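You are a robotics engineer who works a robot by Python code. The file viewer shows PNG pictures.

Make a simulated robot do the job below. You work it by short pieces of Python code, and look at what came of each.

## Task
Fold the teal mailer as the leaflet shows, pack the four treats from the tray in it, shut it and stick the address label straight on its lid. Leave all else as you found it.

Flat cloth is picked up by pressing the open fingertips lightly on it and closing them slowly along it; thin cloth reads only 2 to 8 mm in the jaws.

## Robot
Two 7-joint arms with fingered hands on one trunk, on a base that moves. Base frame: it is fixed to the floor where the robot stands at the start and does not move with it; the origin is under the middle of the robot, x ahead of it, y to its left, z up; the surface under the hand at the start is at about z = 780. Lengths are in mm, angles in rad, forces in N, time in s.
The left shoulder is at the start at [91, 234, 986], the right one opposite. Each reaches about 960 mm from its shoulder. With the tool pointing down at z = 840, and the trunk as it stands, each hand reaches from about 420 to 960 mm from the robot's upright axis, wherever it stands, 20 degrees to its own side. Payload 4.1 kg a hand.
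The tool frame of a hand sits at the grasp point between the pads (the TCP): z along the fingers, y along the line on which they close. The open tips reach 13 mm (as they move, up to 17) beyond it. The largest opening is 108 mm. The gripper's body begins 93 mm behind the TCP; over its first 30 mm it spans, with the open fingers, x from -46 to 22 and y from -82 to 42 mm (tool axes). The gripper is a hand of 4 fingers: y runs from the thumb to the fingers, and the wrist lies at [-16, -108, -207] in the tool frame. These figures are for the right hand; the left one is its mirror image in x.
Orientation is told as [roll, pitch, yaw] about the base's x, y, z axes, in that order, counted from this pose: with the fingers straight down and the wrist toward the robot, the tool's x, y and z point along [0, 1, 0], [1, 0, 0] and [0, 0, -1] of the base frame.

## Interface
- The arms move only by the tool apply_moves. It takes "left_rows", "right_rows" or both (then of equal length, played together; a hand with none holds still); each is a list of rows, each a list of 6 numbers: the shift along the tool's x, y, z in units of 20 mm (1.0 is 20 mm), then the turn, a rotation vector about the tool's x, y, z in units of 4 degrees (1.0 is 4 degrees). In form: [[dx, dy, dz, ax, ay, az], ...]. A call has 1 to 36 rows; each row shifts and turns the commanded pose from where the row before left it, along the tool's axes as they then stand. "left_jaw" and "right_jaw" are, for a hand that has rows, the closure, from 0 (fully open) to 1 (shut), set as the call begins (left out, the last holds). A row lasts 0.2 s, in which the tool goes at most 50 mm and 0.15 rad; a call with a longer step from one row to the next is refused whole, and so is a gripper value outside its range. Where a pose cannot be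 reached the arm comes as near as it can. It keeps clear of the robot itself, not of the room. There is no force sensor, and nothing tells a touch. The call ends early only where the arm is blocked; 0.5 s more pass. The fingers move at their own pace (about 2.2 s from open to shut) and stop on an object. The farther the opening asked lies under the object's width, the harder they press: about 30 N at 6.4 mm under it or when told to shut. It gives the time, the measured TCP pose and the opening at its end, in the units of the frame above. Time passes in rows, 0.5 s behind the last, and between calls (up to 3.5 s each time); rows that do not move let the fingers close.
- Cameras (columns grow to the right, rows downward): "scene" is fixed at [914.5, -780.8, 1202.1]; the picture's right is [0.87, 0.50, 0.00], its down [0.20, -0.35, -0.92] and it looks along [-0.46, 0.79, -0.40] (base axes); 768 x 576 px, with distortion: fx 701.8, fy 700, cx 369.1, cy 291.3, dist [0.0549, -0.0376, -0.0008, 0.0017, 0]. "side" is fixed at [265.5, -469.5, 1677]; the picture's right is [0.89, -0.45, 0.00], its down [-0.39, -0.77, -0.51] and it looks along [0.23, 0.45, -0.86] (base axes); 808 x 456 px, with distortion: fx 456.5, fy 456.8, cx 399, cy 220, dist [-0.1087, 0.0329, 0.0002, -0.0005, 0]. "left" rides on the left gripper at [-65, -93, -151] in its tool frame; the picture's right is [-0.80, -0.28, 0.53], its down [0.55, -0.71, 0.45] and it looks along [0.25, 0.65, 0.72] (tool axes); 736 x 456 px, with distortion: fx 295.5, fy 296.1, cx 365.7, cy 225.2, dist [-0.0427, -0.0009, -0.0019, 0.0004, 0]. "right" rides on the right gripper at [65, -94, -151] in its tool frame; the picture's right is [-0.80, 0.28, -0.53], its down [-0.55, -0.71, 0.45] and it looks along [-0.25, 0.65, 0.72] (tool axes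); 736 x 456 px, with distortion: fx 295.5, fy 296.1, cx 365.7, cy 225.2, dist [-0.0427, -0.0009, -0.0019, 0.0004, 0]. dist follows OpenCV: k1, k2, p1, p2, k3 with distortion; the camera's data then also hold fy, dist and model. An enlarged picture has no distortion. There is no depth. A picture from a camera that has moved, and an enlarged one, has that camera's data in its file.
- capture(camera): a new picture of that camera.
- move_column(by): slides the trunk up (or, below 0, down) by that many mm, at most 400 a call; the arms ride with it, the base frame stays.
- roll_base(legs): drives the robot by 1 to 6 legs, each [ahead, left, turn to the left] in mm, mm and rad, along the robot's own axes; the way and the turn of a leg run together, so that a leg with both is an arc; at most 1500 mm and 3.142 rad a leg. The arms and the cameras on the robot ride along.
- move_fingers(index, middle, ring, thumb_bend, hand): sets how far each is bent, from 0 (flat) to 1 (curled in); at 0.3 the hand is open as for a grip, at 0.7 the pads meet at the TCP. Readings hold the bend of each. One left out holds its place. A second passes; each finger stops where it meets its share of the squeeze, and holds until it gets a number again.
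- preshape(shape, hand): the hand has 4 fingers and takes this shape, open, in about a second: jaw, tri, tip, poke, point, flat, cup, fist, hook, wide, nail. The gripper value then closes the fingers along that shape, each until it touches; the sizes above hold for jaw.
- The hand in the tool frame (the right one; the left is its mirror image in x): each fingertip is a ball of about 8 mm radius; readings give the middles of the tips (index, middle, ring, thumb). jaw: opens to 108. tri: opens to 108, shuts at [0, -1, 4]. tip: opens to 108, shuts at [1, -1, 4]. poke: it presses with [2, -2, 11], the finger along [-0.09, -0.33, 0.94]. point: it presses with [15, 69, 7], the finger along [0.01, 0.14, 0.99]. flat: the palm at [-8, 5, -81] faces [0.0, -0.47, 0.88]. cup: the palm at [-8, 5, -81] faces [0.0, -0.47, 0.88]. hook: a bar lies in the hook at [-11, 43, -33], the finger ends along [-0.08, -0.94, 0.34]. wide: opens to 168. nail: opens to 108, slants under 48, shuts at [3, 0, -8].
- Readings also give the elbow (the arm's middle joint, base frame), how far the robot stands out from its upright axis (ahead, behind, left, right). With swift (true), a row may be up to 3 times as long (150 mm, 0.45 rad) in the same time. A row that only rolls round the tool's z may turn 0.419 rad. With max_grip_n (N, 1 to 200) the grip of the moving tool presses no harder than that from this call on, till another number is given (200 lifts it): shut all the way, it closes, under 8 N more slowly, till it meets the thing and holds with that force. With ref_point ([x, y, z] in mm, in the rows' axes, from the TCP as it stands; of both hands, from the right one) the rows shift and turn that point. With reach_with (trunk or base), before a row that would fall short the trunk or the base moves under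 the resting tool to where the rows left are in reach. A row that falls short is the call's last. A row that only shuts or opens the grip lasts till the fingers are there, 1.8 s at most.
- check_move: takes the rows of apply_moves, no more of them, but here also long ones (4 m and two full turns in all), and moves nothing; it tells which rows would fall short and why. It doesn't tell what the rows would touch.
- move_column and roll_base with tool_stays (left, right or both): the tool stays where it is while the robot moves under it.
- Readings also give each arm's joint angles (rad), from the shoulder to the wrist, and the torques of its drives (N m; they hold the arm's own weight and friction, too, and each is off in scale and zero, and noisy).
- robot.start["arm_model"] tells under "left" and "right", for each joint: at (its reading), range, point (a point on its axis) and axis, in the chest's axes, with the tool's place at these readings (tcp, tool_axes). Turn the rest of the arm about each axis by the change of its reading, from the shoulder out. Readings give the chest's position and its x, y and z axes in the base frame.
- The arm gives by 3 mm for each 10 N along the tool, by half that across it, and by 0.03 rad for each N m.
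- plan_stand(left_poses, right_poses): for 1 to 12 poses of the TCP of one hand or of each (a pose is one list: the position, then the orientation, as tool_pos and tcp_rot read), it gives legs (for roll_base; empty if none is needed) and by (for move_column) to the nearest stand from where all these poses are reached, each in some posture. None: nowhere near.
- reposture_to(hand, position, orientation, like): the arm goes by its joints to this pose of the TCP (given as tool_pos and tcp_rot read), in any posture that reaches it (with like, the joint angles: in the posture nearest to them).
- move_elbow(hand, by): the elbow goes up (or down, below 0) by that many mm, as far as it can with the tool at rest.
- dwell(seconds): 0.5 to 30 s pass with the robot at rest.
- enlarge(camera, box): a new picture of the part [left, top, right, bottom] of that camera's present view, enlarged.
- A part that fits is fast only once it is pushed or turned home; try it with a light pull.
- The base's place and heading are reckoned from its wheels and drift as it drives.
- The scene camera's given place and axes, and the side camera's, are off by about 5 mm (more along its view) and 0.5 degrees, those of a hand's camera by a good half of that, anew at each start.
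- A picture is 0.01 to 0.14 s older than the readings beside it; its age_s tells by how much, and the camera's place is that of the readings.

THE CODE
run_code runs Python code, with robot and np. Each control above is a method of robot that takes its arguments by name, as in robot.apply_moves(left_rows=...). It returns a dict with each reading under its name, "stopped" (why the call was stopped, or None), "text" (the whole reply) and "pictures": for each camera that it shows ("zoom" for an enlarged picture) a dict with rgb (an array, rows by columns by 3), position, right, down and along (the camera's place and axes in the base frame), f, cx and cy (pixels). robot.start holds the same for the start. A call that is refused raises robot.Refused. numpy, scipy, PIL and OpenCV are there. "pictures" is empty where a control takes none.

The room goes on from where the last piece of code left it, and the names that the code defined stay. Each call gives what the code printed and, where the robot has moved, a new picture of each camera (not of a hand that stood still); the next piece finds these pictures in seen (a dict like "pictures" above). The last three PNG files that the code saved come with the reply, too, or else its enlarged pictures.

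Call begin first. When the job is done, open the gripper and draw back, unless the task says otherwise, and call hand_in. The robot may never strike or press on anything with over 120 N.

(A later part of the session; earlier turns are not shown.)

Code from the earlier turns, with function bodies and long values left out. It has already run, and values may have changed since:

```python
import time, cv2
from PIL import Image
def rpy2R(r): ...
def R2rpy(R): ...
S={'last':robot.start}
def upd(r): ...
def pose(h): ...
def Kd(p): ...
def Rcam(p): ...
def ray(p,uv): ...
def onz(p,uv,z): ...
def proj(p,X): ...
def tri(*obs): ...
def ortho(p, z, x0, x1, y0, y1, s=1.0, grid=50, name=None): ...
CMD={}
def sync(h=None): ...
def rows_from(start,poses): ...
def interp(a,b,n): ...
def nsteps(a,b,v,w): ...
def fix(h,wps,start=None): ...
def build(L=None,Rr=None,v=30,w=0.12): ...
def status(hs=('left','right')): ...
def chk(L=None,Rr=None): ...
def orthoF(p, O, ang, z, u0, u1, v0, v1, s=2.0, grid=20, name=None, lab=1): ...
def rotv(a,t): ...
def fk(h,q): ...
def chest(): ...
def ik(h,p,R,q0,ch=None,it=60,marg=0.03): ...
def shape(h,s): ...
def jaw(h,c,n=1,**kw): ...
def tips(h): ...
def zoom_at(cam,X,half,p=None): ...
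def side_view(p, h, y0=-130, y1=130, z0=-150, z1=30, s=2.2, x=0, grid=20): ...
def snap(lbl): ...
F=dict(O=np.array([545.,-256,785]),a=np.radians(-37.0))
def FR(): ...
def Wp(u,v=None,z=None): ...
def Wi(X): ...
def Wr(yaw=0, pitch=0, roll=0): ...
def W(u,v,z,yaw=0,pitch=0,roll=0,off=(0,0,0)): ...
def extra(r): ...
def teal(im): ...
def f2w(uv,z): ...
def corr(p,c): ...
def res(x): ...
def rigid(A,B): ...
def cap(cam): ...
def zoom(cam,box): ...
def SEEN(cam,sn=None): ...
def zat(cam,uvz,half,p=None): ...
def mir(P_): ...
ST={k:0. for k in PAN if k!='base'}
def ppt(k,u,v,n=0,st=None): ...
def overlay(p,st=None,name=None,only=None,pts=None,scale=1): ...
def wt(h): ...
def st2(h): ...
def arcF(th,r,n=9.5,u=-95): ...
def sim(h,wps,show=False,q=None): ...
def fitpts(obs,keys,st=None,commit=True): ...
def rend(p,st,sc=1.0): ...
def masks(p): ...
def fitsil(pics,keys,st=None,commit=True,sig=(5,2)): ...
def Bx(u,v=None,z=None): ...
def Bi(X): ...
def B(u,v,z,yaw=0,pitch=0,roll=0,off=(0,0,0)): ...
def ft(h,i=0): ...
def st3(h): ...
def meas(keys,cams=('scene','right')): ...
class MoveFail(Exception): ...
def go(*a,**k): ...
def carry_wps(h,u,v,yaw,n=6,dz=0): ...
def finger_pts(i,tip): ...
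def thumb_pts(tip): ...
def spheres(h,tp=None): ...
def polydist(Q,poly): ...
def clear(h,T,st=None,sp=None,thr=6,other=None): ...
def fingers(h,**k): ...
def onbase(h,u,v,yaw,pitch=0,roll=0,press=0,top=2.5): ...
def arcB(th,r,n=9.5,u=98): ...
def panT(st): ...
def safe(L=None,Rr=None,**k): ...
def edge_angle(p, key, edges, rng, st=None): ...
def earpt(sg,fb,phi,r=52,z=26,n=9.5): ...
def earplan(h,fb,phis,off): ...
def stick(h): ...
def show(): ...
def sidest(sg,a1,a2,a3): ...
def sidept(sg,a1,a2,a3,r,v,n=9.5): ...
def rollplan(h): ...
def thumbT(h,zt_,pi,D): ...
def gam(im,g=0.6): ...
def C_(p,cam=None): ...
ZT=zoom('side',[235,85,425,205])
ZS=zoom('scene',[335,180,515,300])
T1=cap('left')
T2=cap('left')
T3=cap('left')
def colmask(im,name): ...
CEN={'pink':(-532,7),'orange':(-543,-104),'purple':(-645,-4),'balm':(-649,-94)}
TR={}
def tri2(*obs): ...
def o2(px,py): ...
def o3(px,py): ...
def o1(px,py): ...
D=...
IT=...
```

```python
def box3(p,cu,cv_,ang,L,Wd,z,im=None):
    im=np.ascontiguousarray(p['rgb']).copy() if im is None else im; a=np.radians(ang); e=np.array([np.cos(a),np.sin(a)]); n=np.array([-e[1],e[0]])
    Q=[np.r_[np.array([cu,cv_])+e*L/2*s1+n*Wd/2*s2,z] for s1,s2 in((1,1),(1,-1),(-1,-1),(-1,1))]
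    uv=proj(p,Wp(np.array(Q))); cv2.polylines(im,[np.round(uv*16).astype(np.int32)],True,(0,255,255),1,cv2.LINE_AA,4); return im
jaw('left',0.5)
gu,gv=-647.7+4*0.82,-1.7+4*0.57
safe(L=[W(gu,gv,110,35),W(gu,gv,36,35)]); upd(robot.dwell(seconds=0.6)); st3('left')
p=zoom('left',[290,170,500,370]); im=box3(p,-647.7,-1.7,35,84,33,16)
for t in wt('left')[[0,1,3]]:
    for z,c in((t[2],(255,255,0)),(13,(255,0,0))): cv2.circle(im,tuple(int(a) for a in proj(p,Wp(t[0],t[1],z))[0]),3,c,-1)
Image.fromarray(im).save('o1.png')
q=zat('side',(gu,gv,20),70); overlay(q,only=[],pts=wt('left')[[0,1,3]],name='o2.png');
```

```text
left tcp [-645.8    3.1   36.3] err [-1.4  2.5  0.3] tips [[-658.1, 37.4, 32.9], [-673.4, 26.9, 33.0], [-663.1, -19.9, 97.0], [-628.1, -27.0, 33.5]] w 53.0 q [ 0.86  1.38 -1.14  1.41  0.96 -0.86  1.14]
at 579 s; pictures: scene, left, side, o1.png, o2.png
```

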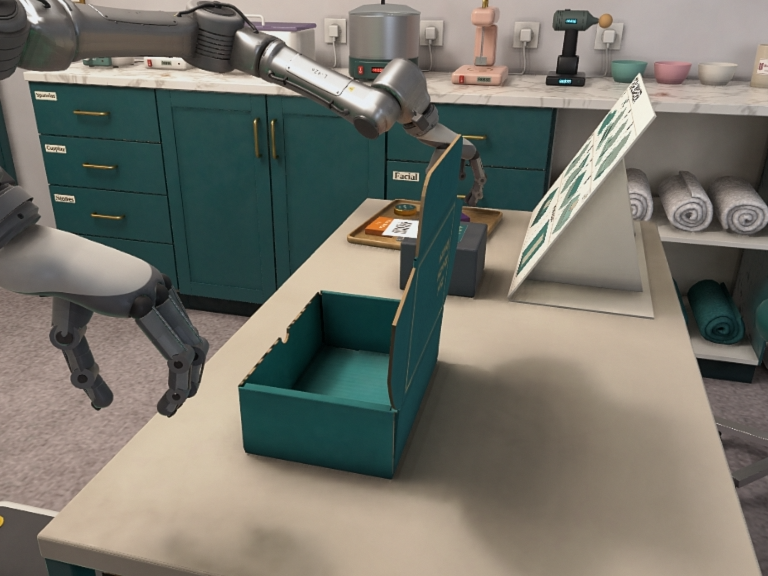

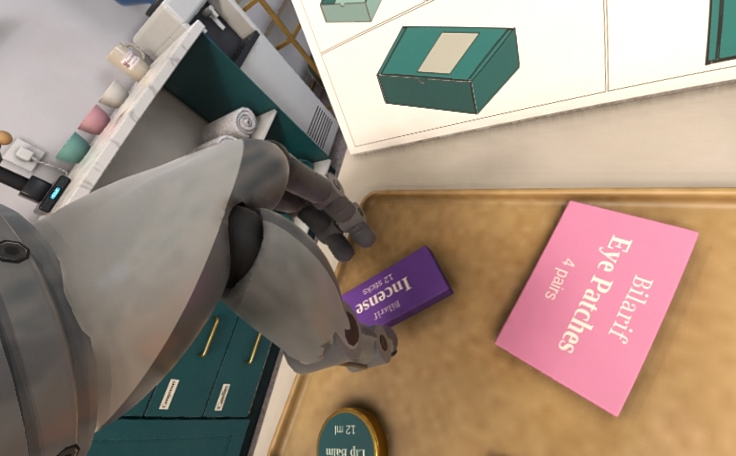

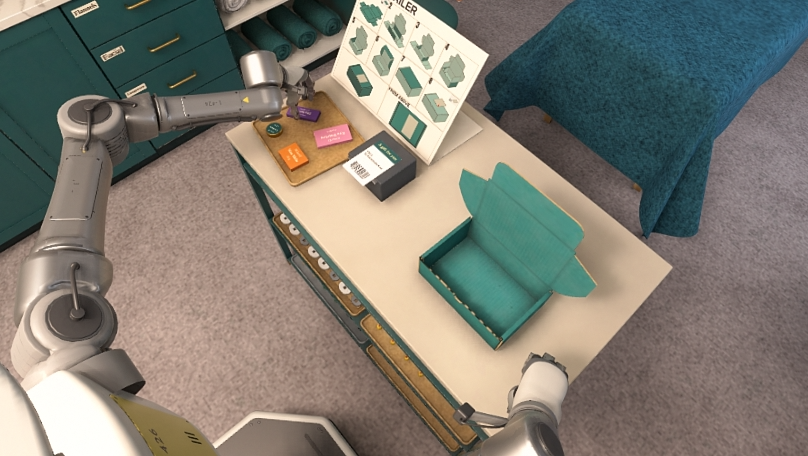

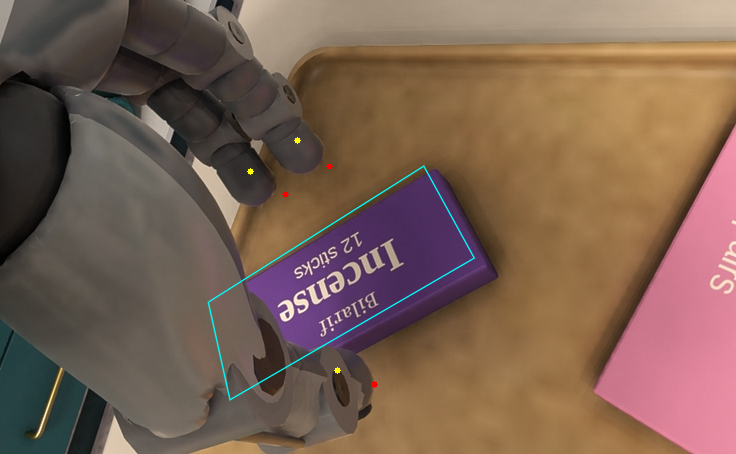

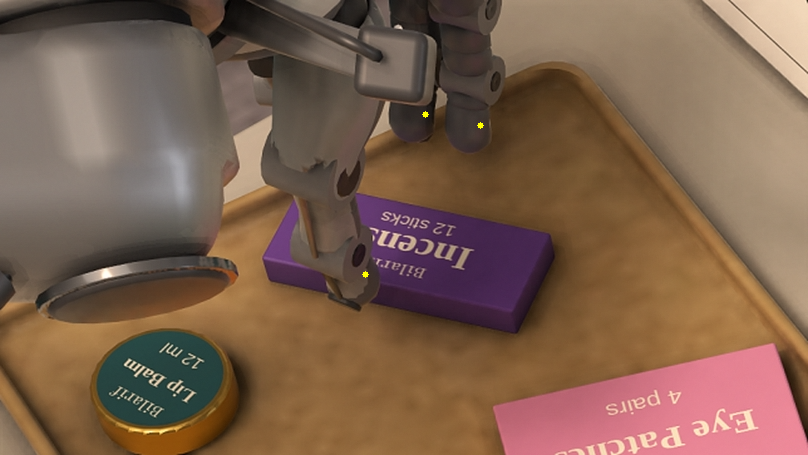

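```python
gu+=4; gv-=3
go(L=[W(gu,gv,22,35)],v=8)
for z in (18,16.5,15):
    go(L=[W(gu,gv,z,35)],v=4); e=Wi(pose('left')[0])[2]-z; print(z,round(e,1),S['last']['left_joint torques'],np.round(wt('left')[:,2],1))
    if e>1.3: break
go(L=[W(gu,gv,z+e+0.5,35)],v=4)
jaw('left',1.0,max_grip_n=8); jaw('left',1.0,n=3); st3('left')
go(L=[W(gu,gv,45,35)],v=6); st3('left')
p=zoom('left',[290,170,500,370]); q=zat('side',(gu,gv,30),70)
```

```text
18 0.6 [16.97, 16.97, 8.72, -1.24, -1.25, 0.23, 0.07] [15.2 15.3 79.4 15.8]
16.5 -0.1 [17.65, 17.45, 8.69, -0.48, -1.3, 0.25, 0.03] [12.9 13.  77.2 13.7]
15 2.0 [17.78, 16.93, 8.39, -0.92, -1.08, 0.2, 0.01] [13.5 13.6 77.8 14.3]
left tcp [-6.411e+02  5.000e-01  2.020e+01] err [-0.7  3.   2.7] tips [[-646.7, 24.1, 15.1], [-661.7, 12.7, 15.8], [-660.9, -17.9, 91.0], [-628.7, -19.9, 16.5]] w 30.9 q [ 0.83  1.36 -1.14  1.42  0.92 -0.84  1.18]
left tcp [-641.3   -1.    46.6] err [-0.9  1.5  1.6] tips [[-646.3, 22.1, 42.5], [-661.9, 11.2, 42.2], [-661.1, -19.4, 117.4], [-628.5, -23.0, 43.1]] w 32.3 q [ 0.86  1.39 -1.14  1.45  0.95 -0.87  1.17]
at 587 s; pictures: scene, left, side, 586_zoom.png, 587_zoom.png
```

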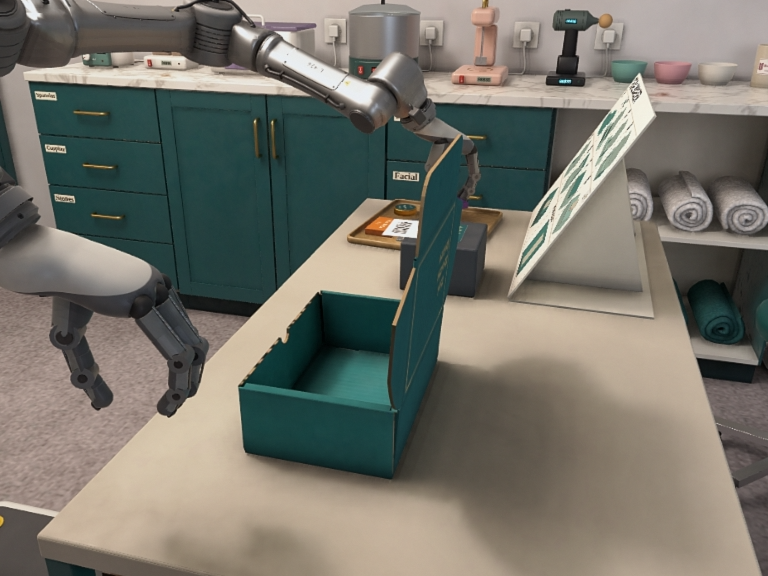

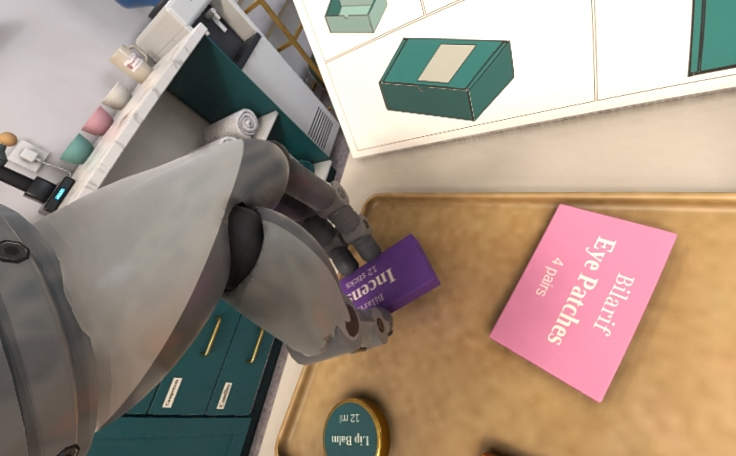

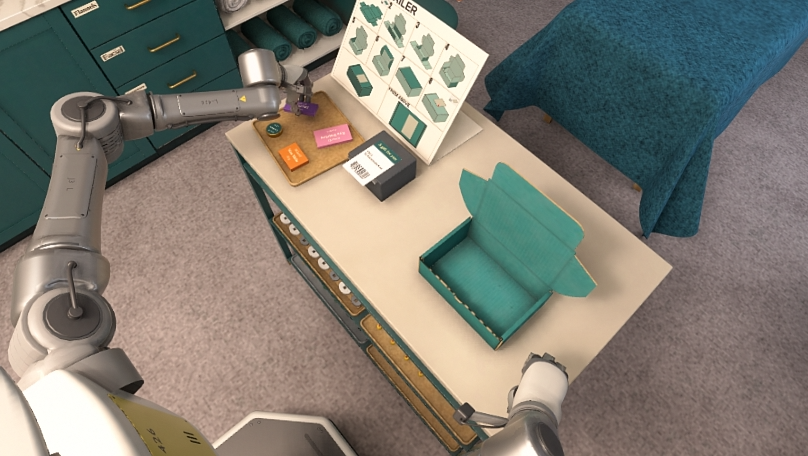

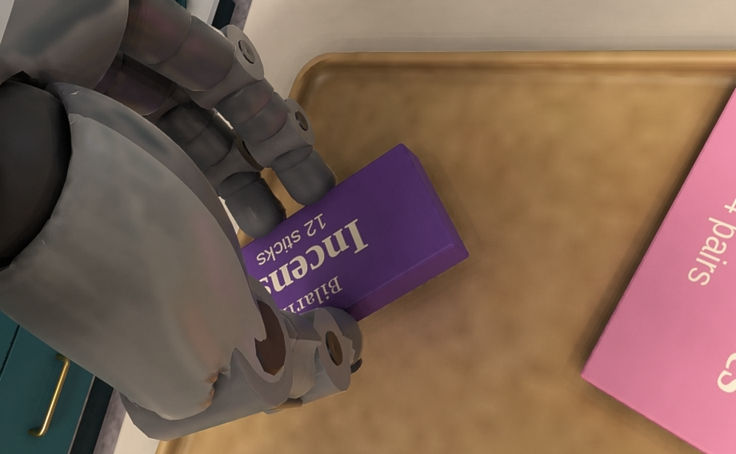

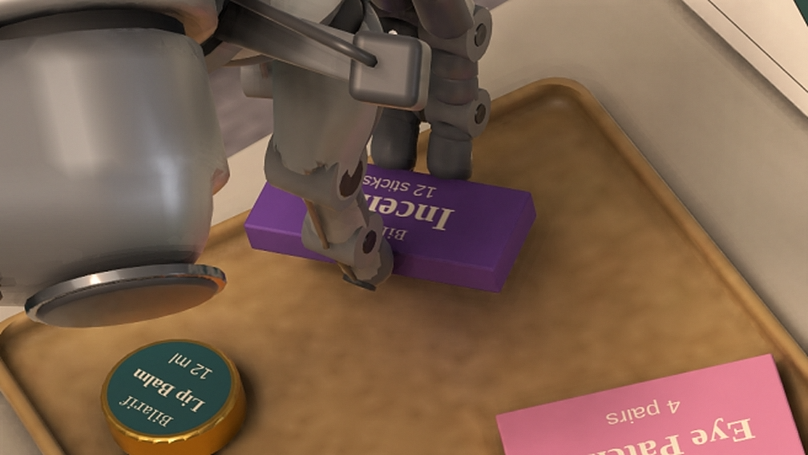

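```python
def to_box(u,v,zplace,yaw0,open_c,yaw=-90,roll=0):
    p=Wi(CMD['left'][0])
    wp=[W(p[0],p[1]-20,140,yaw0),W(-380,-100,150,(yaw0+yaw)/2 if abs(yaw0-yaw)>20 else yaw),W(-170,-40,150,yaw),B(u,v,130,yaw,0,roll),B(u,v,zplace+10,yaw,0,roll)]
    print(clear('left',wp[-1],thr=8),'|',clear('left',wp[-2],thr=8),'|',clear('left',wp[-3],thr=8))
    safe(L=wp[:-1],v=25,w=0.1); print('held',S['last']['left_grip_width'])
    go(L=wp[-1:],v=12)
    for z in (zplace+3,zplace+1,zplace-1,zplace-3):
        go(L=[B(u,v,z,yaw,0,roll)],v=4); e=Wi(pose('left')[0])[2]-z; print(z,round(e,1),np.round(wt('left')[:,2],1))
        if e>1.3: break
    jaw('left',open_c,n=3); st3('left')
    go(L=[B(u,v,zplace+15,yaw,0,roll)],v=6); go(L=[B(u,v,135,yaw,0,roll)],v=20)
safe(Rr=[W(300,-150,150,25,5)])
to_box(-47,0,16.5,35,0.6)
q=zat('side',(0,0,30),110)
```

```text
|  | 
held 0.0
19.5 -0.5 [15.1 16.3 90.  16.1]
17.5 0.0 [13.6 14.8 88.5 14.6]
15.5 -1.6 [10.  11.2 84.9 11. ]
13.5 0.1 [ 9.7 10.9 84.5 10.7]
left tcp [-44.8   3.5  13.7] err [2.2 3.5 0.2] tips [[-15.2, -6.2, 9.9], [-16.0, 12.8, 9.5], [-53.6, 30.0, 72.9], [-73.7, 5.2, 11.5]] w 42.4 q [ 1.2   0.66 -1.15  1.44  1.75 -1.02 -0.72]
at 607 s; pictures: scene, right, left, side, 601_zoom.png
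```

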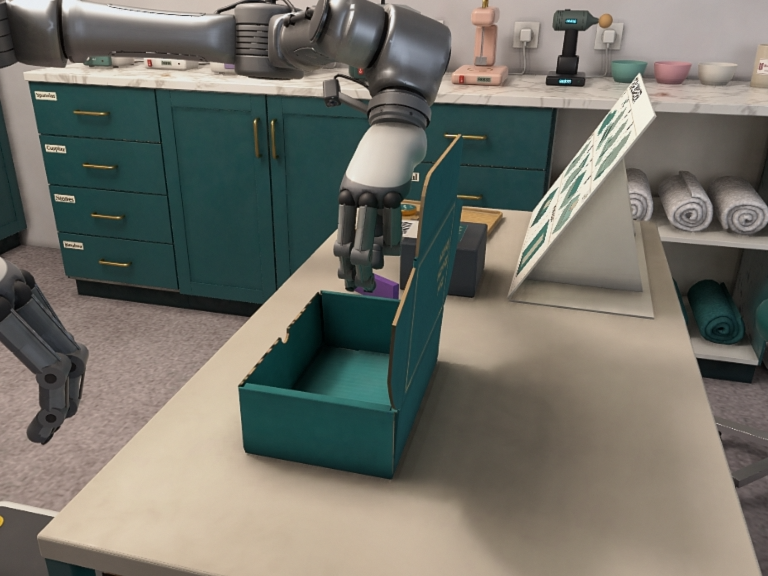

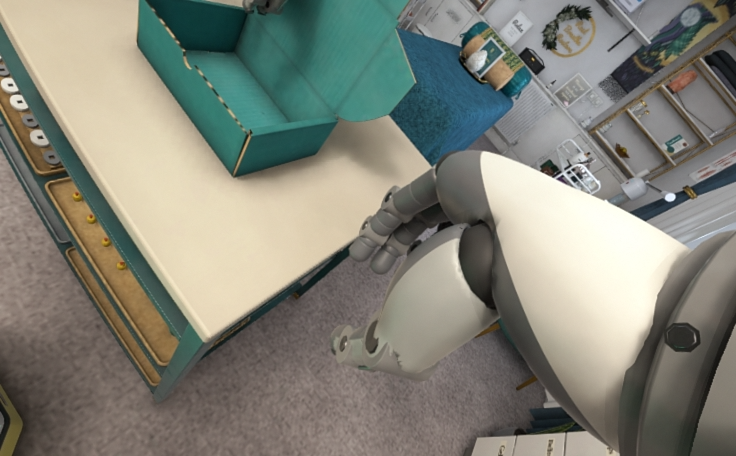

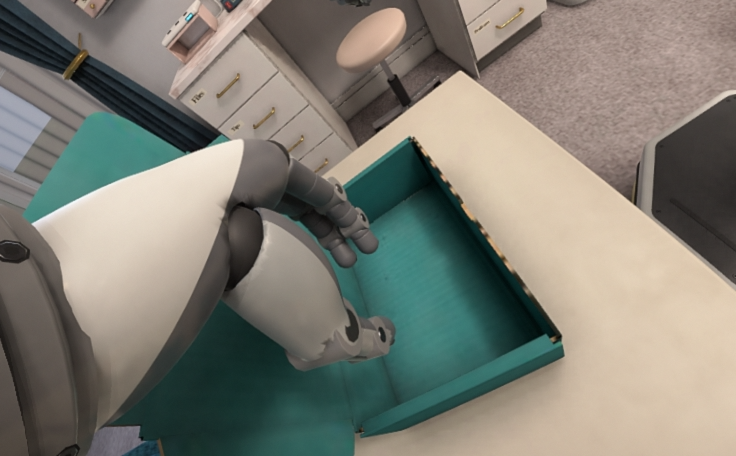

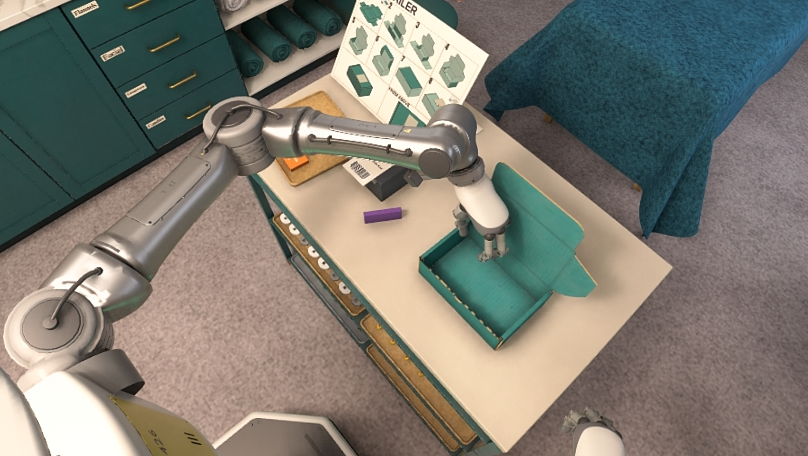

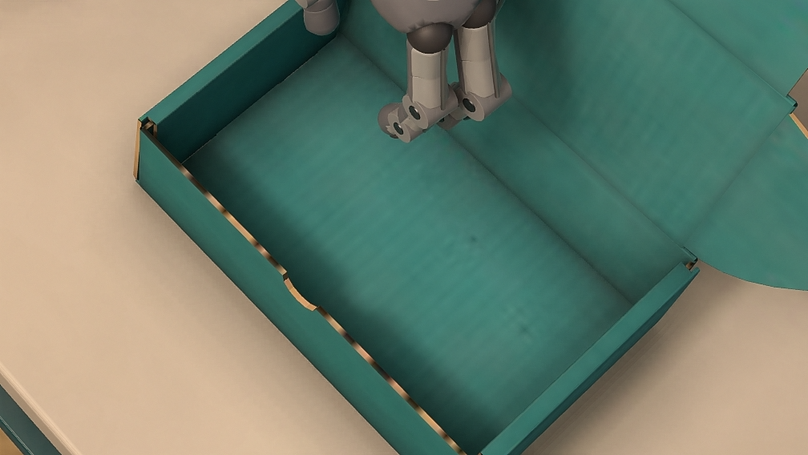

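```python
safe(L=[W(-170,-80,150,-60),W(-340,-120,130,-20,0)]); upd(robot.dwell(seconds=0.7))
A1=cap('left'); A2=zat('side',(-280,-20,20),110); A3=zat('scene',(-280,-30,20),70)
Image.fromarray(A1['rgb']).save('o1.png'); Image.fromarray(A2['rgb']).save('o2.png'); Image.fromarray(A3['rgb']).save('o3.png')
```

```text
at 610 s; pictures: scene, left, side, o1.png, o2.png, o3.png
```

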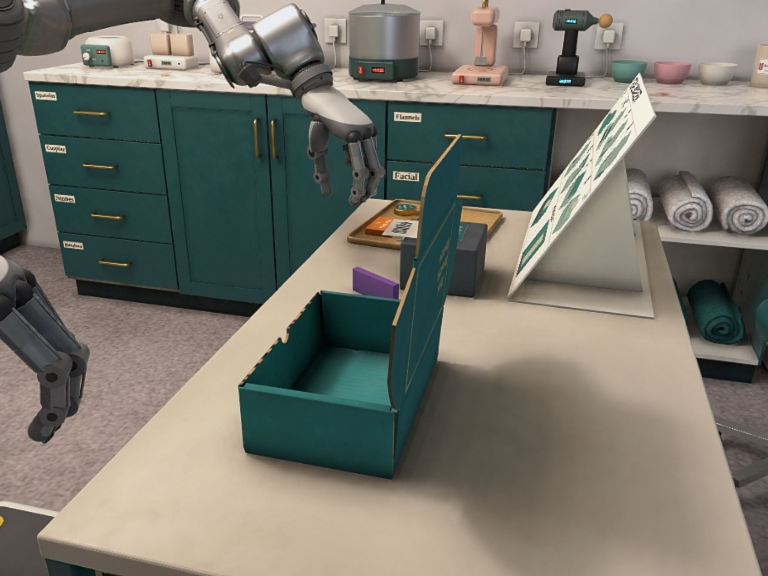

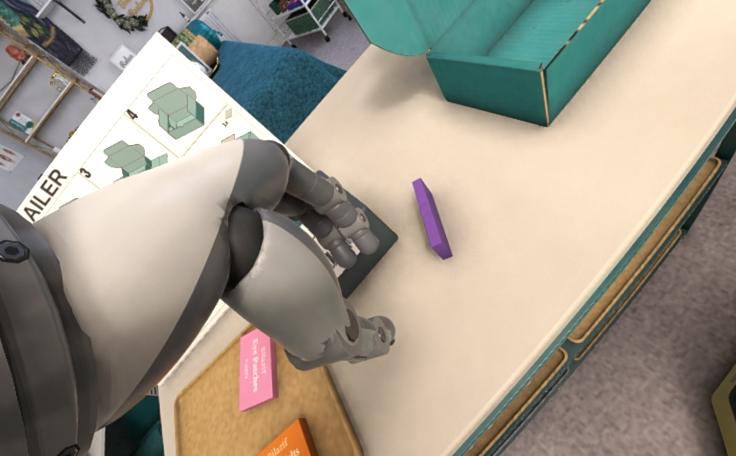

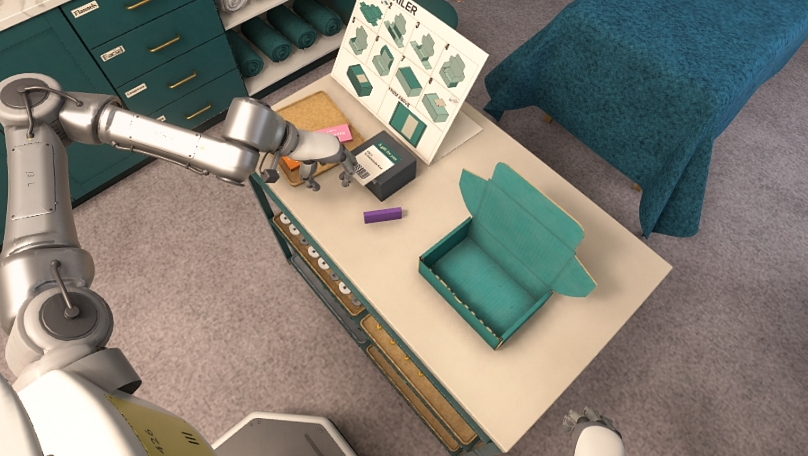

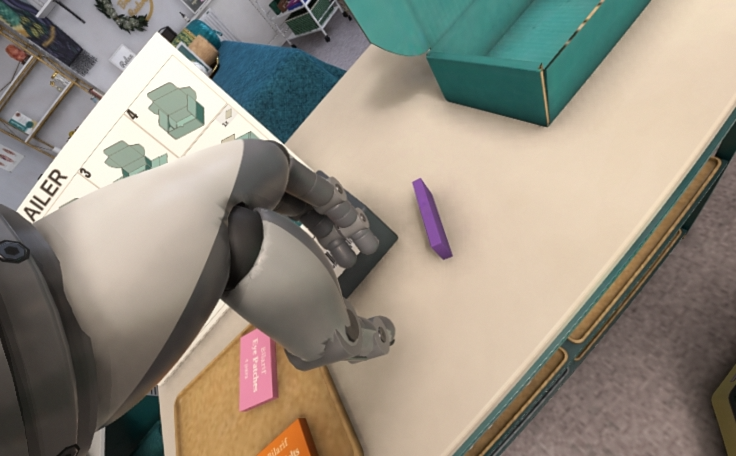

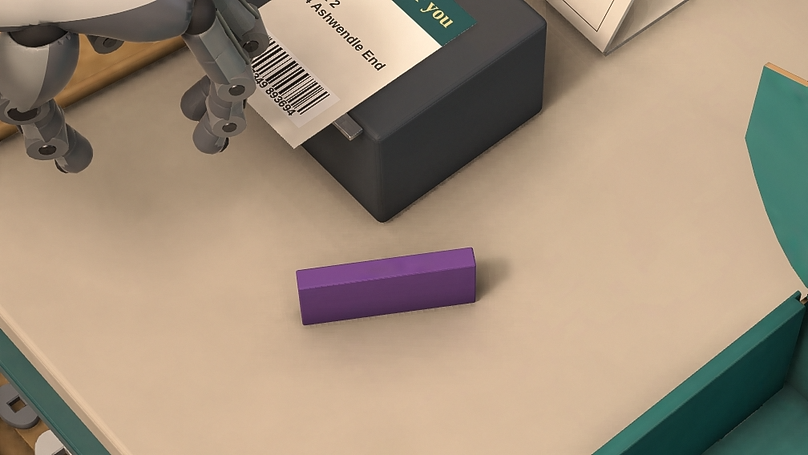

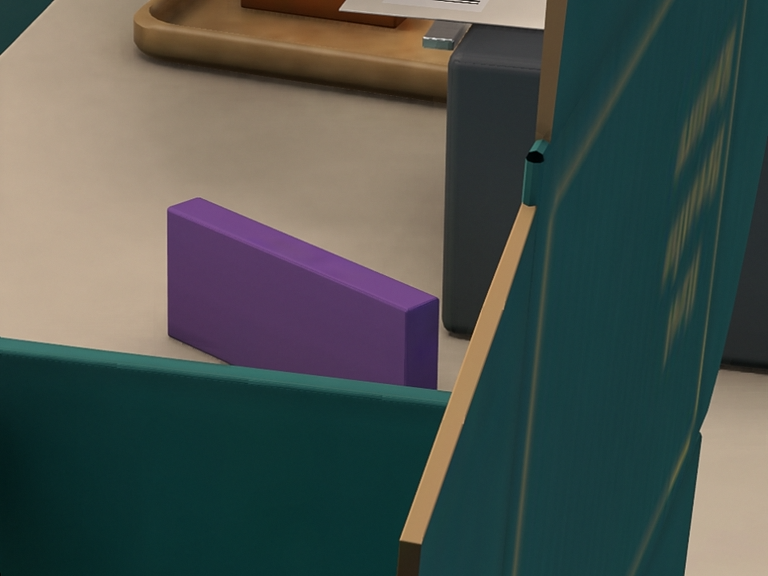

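```python
c=[Wi(tri((A2,a),(A3,b))[0]) for a,b in [((299,290),(168,209)),((296,271),(199,198)),((475,266),(405,312)),((472,247),(438,299))]]; print(np.round(c,1))
c=np.array(c); cu,cv_=c.mean(0)[:2]; d=(c[2]+c[3]-c[0]-c[1])/2; ang_=np.degrees(np.arctan2(d[1],d[0])); print(cu,cv_,ang_,np.linalg.norm(d))
print([np.round(Wi(onz(A1,uv,781+c[:,2].mean())),1) for uv in [(413,182),(421,179),(431,249),(444,244)]])
jaw('left',0.62)
yaw=ang_
safe(L=[W(cu,cv_,130,yaw),W(cu,cv_,58,yaw)]); upd(robot.dwell(seconds=0.6)); st3('left')
p=zoom('left',[290,170,500,370]); Image.fromarray(box3(p,cu,cv_,ang_,84,11,c[:,2].mean())).save('o1.png')
q=zat('scene',(cu,cv_,50),70); overlay(q,only=[],pts=wt('left')[[0,1,3]],name='o2.png');
```

```text
[[-280.1  -85.7   34.5]
 [-289.2  -80.4   34.5]
 [-235.8  -14.7   34.9]
 [-244.7   -8.9   35.2]]
-262.4438548330161 -47.415037436395735 58.06999103787644 83.96828894400021
[array([-247.6,   -9.7,   34.8]), array([-240.3,  -15.8,   34.8]), array([-294. ,  -81.8,   34.8]), array([-283.2,  -88.7,   34.8])]
left tcp [-258.1  -44.4   59.8] err [4.4 3.  1.8] tips [[-275.7, -21.6, 55.1], [-285.3, -38.4, 55.7], [-264.2, -72.9, 119.3], [-235.4, -60.9, 56.5]] w 40.6 q [ 1.23  0.97 -1.41  2.02  0.9  -1.8   2.32]
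at 615 s; pictures: scene, left, side, o1.png, o2.png
```

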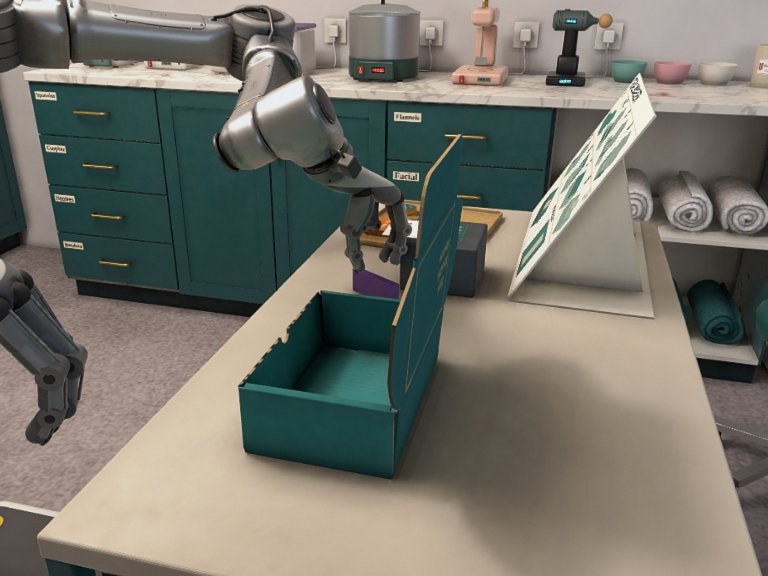

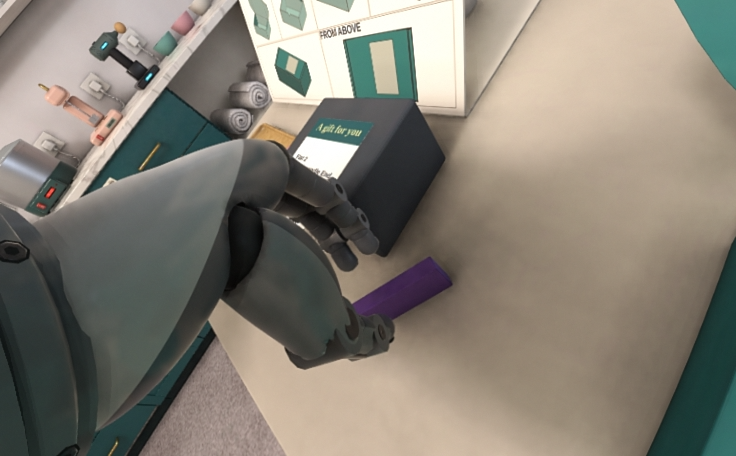

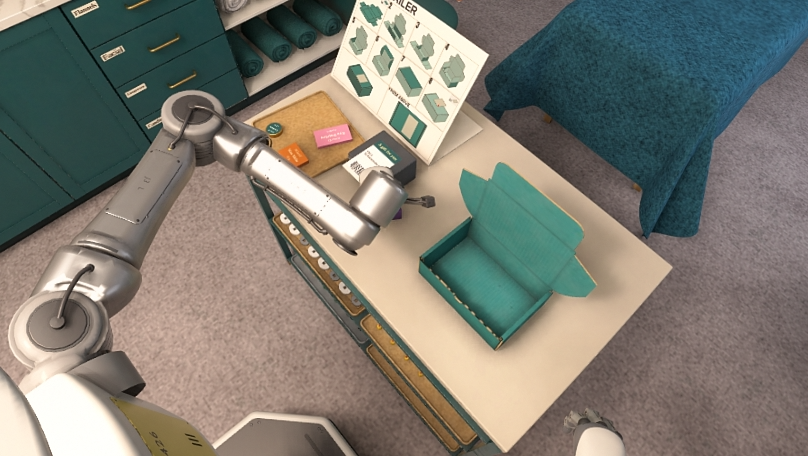

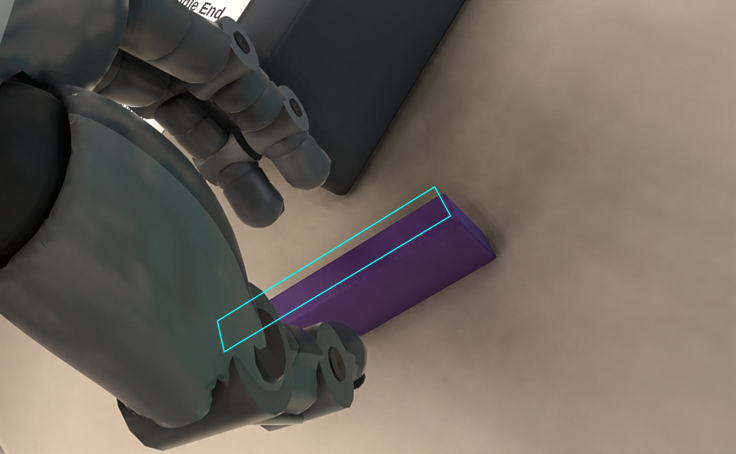

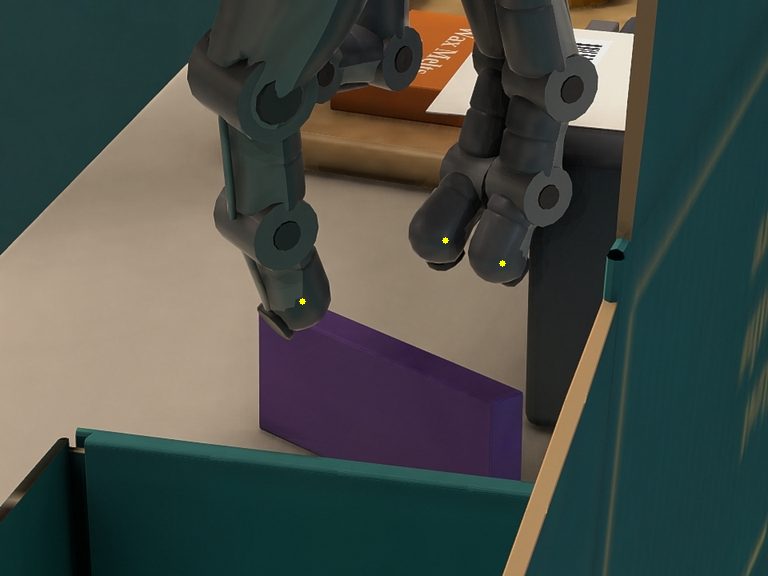

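```python
print('printer corner',np.round(Wi(onz(A2,(383,222),781))),np.round(Wi(tri((A2,(381,141)),(A3,(449,58)))[0])))
yaw=ang_-180
safe(L=[W(cu,cv_,130,ang_),W(cu,cv_-20,140,-30),W(cu,cv_,130,yaw),W(cu,cv_,58,yaw)]); upd(robot.dwell(seconds=0.6)); st3('left')
e=Wi(pose('left')[0])-Wi(CMD['left'][0])
p=zoom('left',[290,170,500,370]); Image.fromarray(box3(p,cu,cv_,ang_,84,11,c[:,2].mean())).save('o1.png')
q=zat('scene',(cu,cv_,50),70); overlay(q,only=[],pts=wt('left')[[0,1,3]],name='o2.png');
```

```text
printer corner [-301.  -18.    0.] [-298.  -20.   75.]
left tcp [-261.3  -45.8   58.8] err [1.2 1.6 0.8] tips [[-243.6, -68.4, 53.5], [-232.8, -52.8, 54.0], [-254.3, -18.1, 118.6], [-282.3, -30.0, 55.8]] w 39.8 q [ 1.27  1.   -1.22  1.39  2.2  -1.46 -1.56]
at 623 s; pictures: scene, left, side, o1.png, o2.png
```

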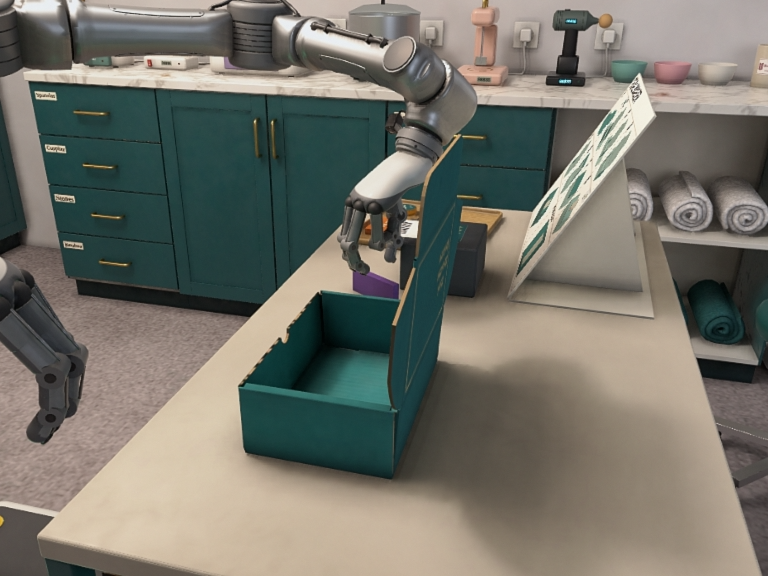

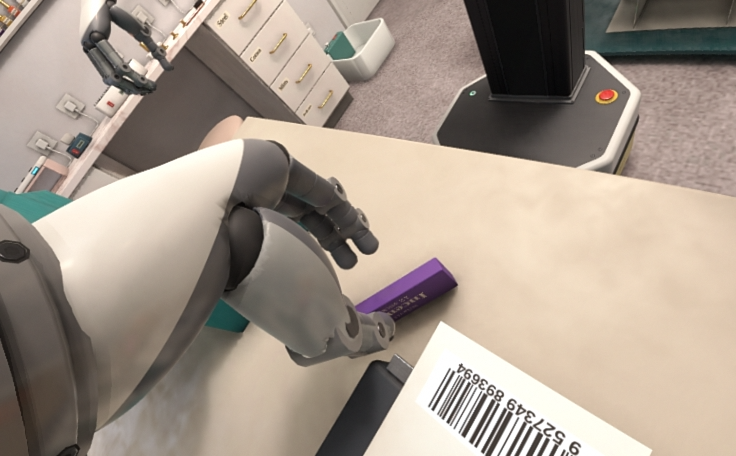

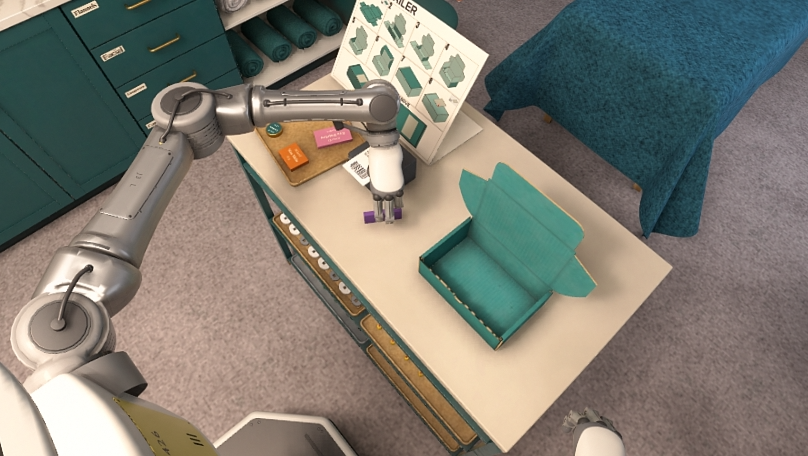

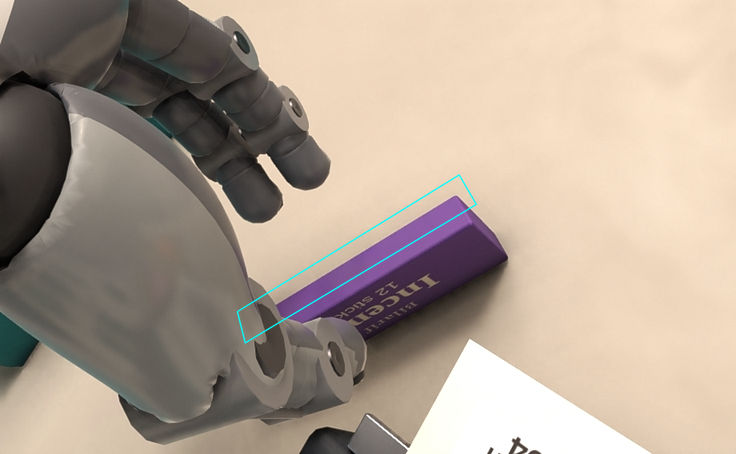

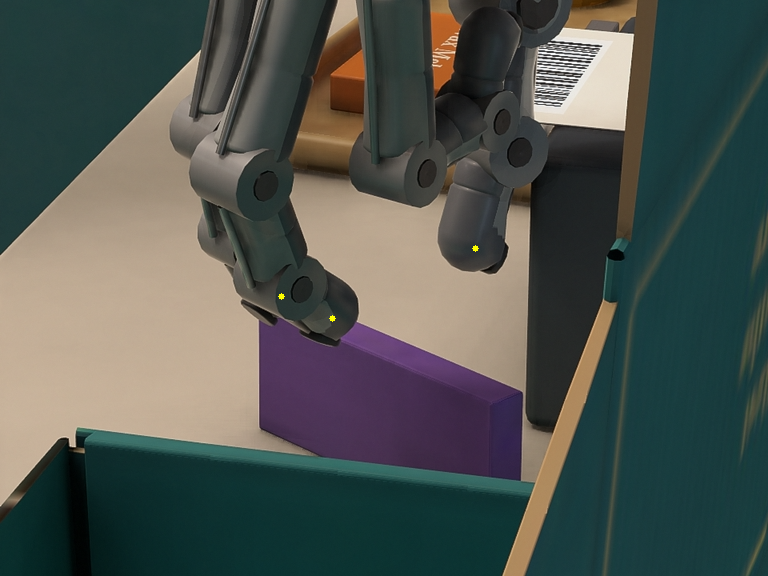

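```python
PRN=[(-412,-19),(-299,-19),(-299,110),(-412,110)]
def prn_clear(h,T):
    N,C,Rd=spheres(h); X=Wi(C@T[1].T+T[0]); d=np.hypot(polydist(X,PRN),np.maximum(X[:,2]-76,0))-Rd; i=np.argmin(d); return N[i],round(float(d[i]),1)
jaw('left',0.72,n=2)
gu,gv=cu+22*0.53-1,cv_+22*0.848-1
T=W(gu,gv,24,yaw,-10); print(prn_clear('left',T),clear('left',T))
safe(L=[W(gu,gv,55,yaw,-10)],v=10); go(L=[T],v=6); st3('left')
jaw('left',1.0,max_grip_n=15); jaw('left',1.0,n=4); st3('left')
go(L=[W(gu+15,gv-10,40,yaw,-10)],v=6); upd(robot.dwell(seconds=1.5)); st3('left')
p=zoom('left',[290,170,500,370]); q=zat('scene',(cu,cv_,50),70)
```

```text
('thP', 11.2) 
left tcp [-250.9  -26.6   24.5] err [0.9 3.2 0.5] tips [[-236.7, -46.3, 16.1], [-227.2, -30.8, 16.7], [-235.0, -4.0, 84.7], [-270.6, -13.7, 25.7]] w 30.1 q [ 1.27  0.93 -1.29  1.42  2.   -1.36 -1.48]
left tcp [-251.   -26.6   24.8] err [0.8 3.1 0.8] tips [[-248.2, -39.7, 19.6], [-239.2, -22.2, 18.7], [-229.6, -8.5, 95.6], [-262.1, -20.8, 23.9]] w 6.3 q [ 1.27  0.93 -1.29  1.42  2.   -1.36 -1.48]
left tcp [-236.8  -37.8   39.8] err [-0.   1.9 -0.2] tips [[-234.0, -51.0, 34.6], [-225.4, -34.4, 33.0], [-215.5, -19.8, 110.6], [-248.7, -31.4, 39.3]] w 5.8 q [ 1.28  0.95 -1.28  1.5   2.01 -1.35 -1.41]
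at 632 s; pictures: scene, left, side, 631_zoom.png, 632_zoom.png
```

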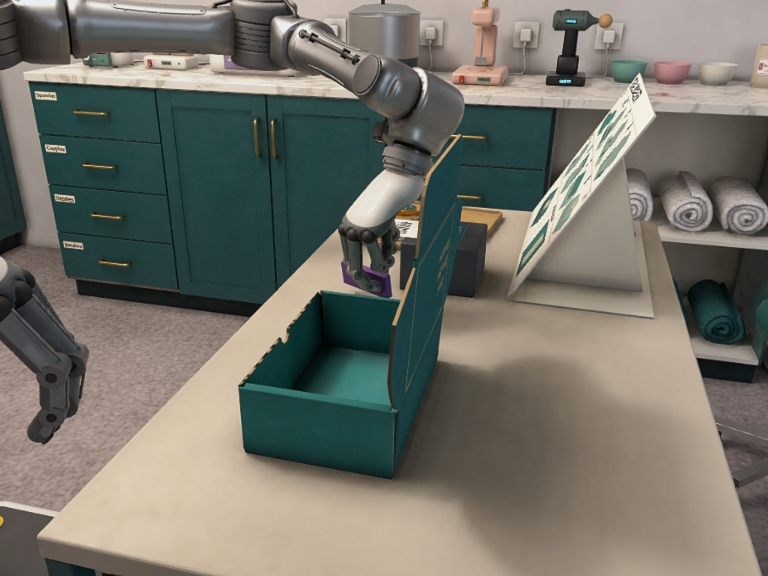

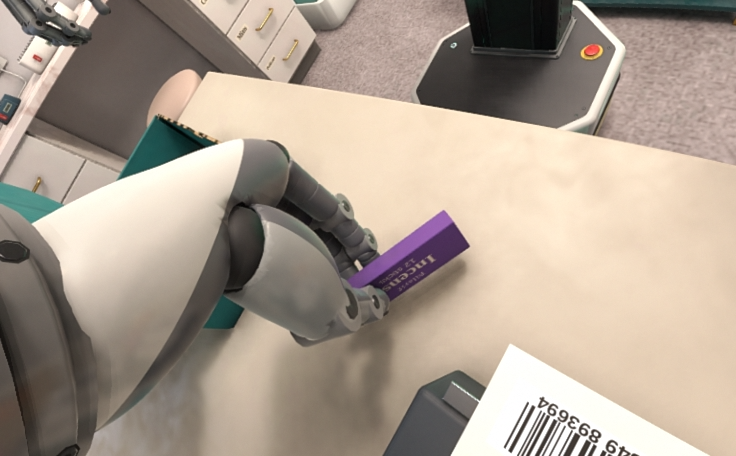

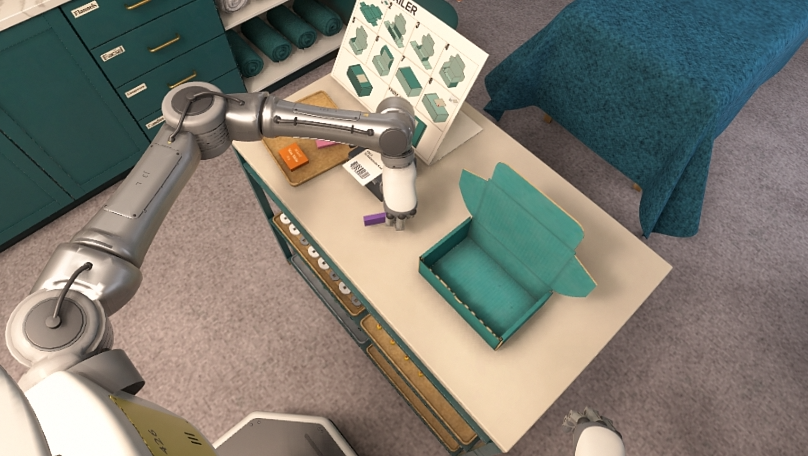

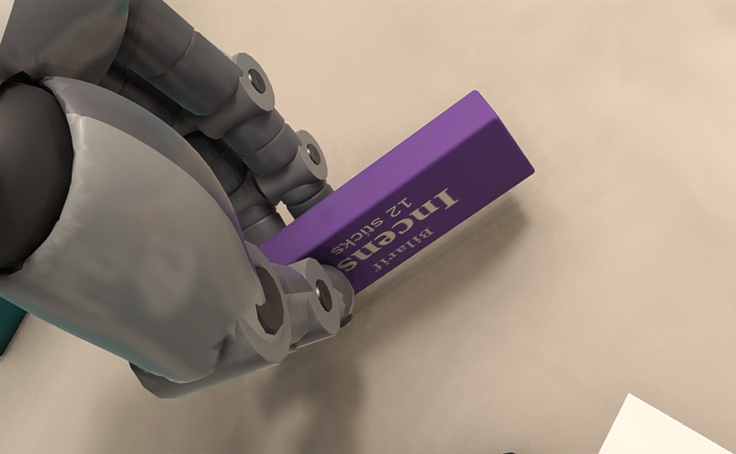

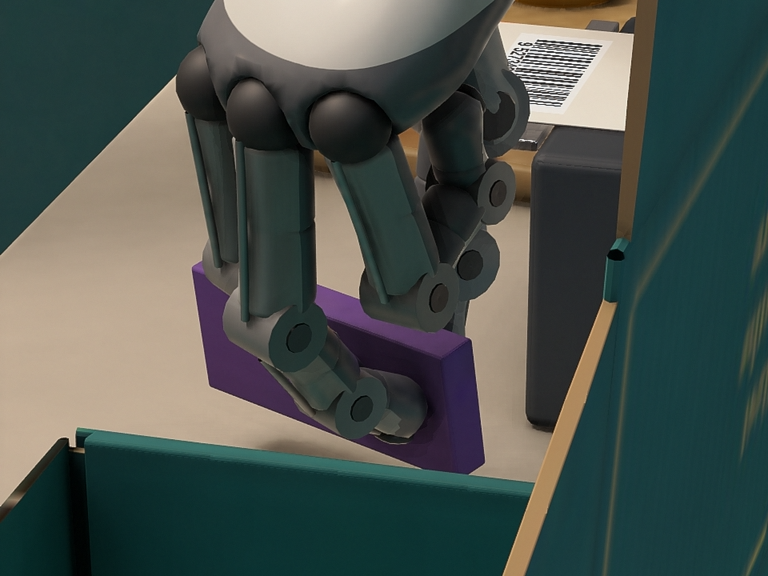

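```python
print(ST)
print(st3('left'))
```

```text
{'F': 86.0, 'B': 86.7848529558911, 'FR': 90, 'FL': 90, 'BR': 90, 'BL': 90, 'lid': 0, 'DR': 0.0, 'DL': 0.0, 'T': 0.0, 'R1': 90, 'R2': 90, 'R3': 90, 'L1': 90, 'L2': 90, 'L3': 90, 'u': 0.0, 'v': 0.0, 'yaw': 0.0, 'tx': 0, 'ty': 0, 'z': 0.0}
left tcp [-236.8  -37.8   39.8] err [-0.   1.9 -0.2] tips [[-234.0, -51.0, 34.6], [-225.4, -34.4, 33.0], [-215.5, -19.8, 110.6], [-248.7, -31.4, 39.3]] w 5.8 q [ 1.28  0.95 -1.28  1.5   2.01 -1.35 -1.41]
None
at 632 s; pictures: none, as the robot has not moved
```

```python
p=cap('left'); Image.fromarray(p['rgb']).save('/tmp/a.png')
p=cap('scene'); Image.fromarray(p['rgb']).save('/tmp/b.png')
p=cap('side'); Image.fromarray(p['rgb']).save('/tmp/c.png')
```

```text
at 632 s; pictures: a.png, b.png, c.png
```

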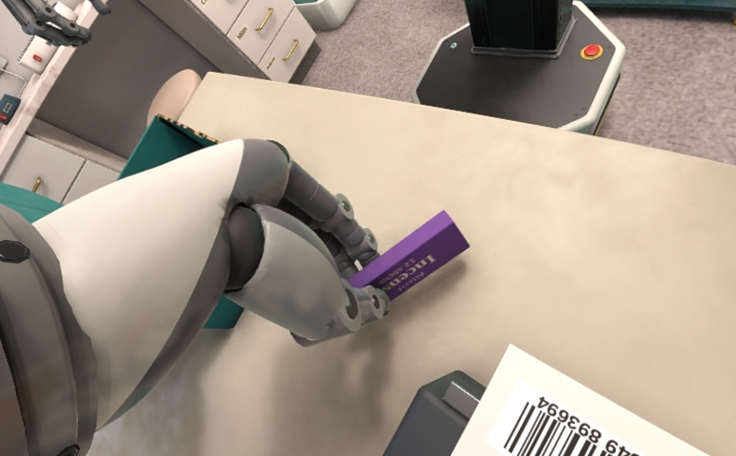

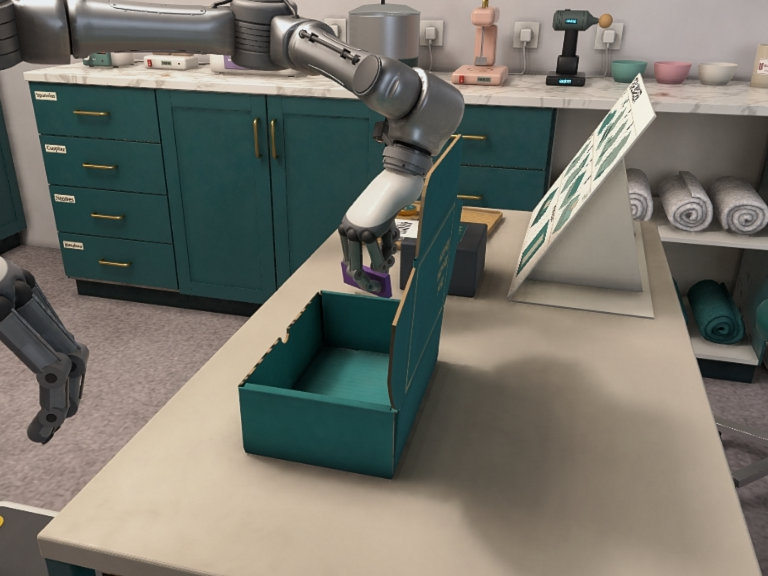

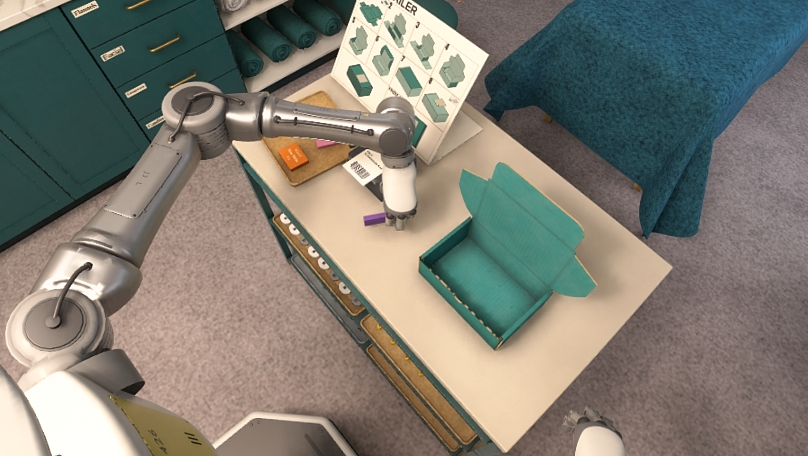

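```python
def gw(h='left'): return S['last'][h+'_grip_width']
wp=[W(-237,-38,120,-122,-10),W(-170,-20,120,-100,-10),B(-60,10,120,-90,-10),B(30,16,120,-90,-10),B(30,16,36,-90,-10)]
for T in wp: print(clear('left',T,thr=12))
print(chk(L=wp)['text'].split('\n')[0])
for T in wp[:-1]:
    go(L=[T],v=15,w=0.06); print(gw())
    if gw()<3: break
```

```text
wrist/T:3 wrist/lid:11 palm/lid:12
every row is in reach
5.8
6.0
6.0
6.4
at 641 s; pictures: scene, left, side
```

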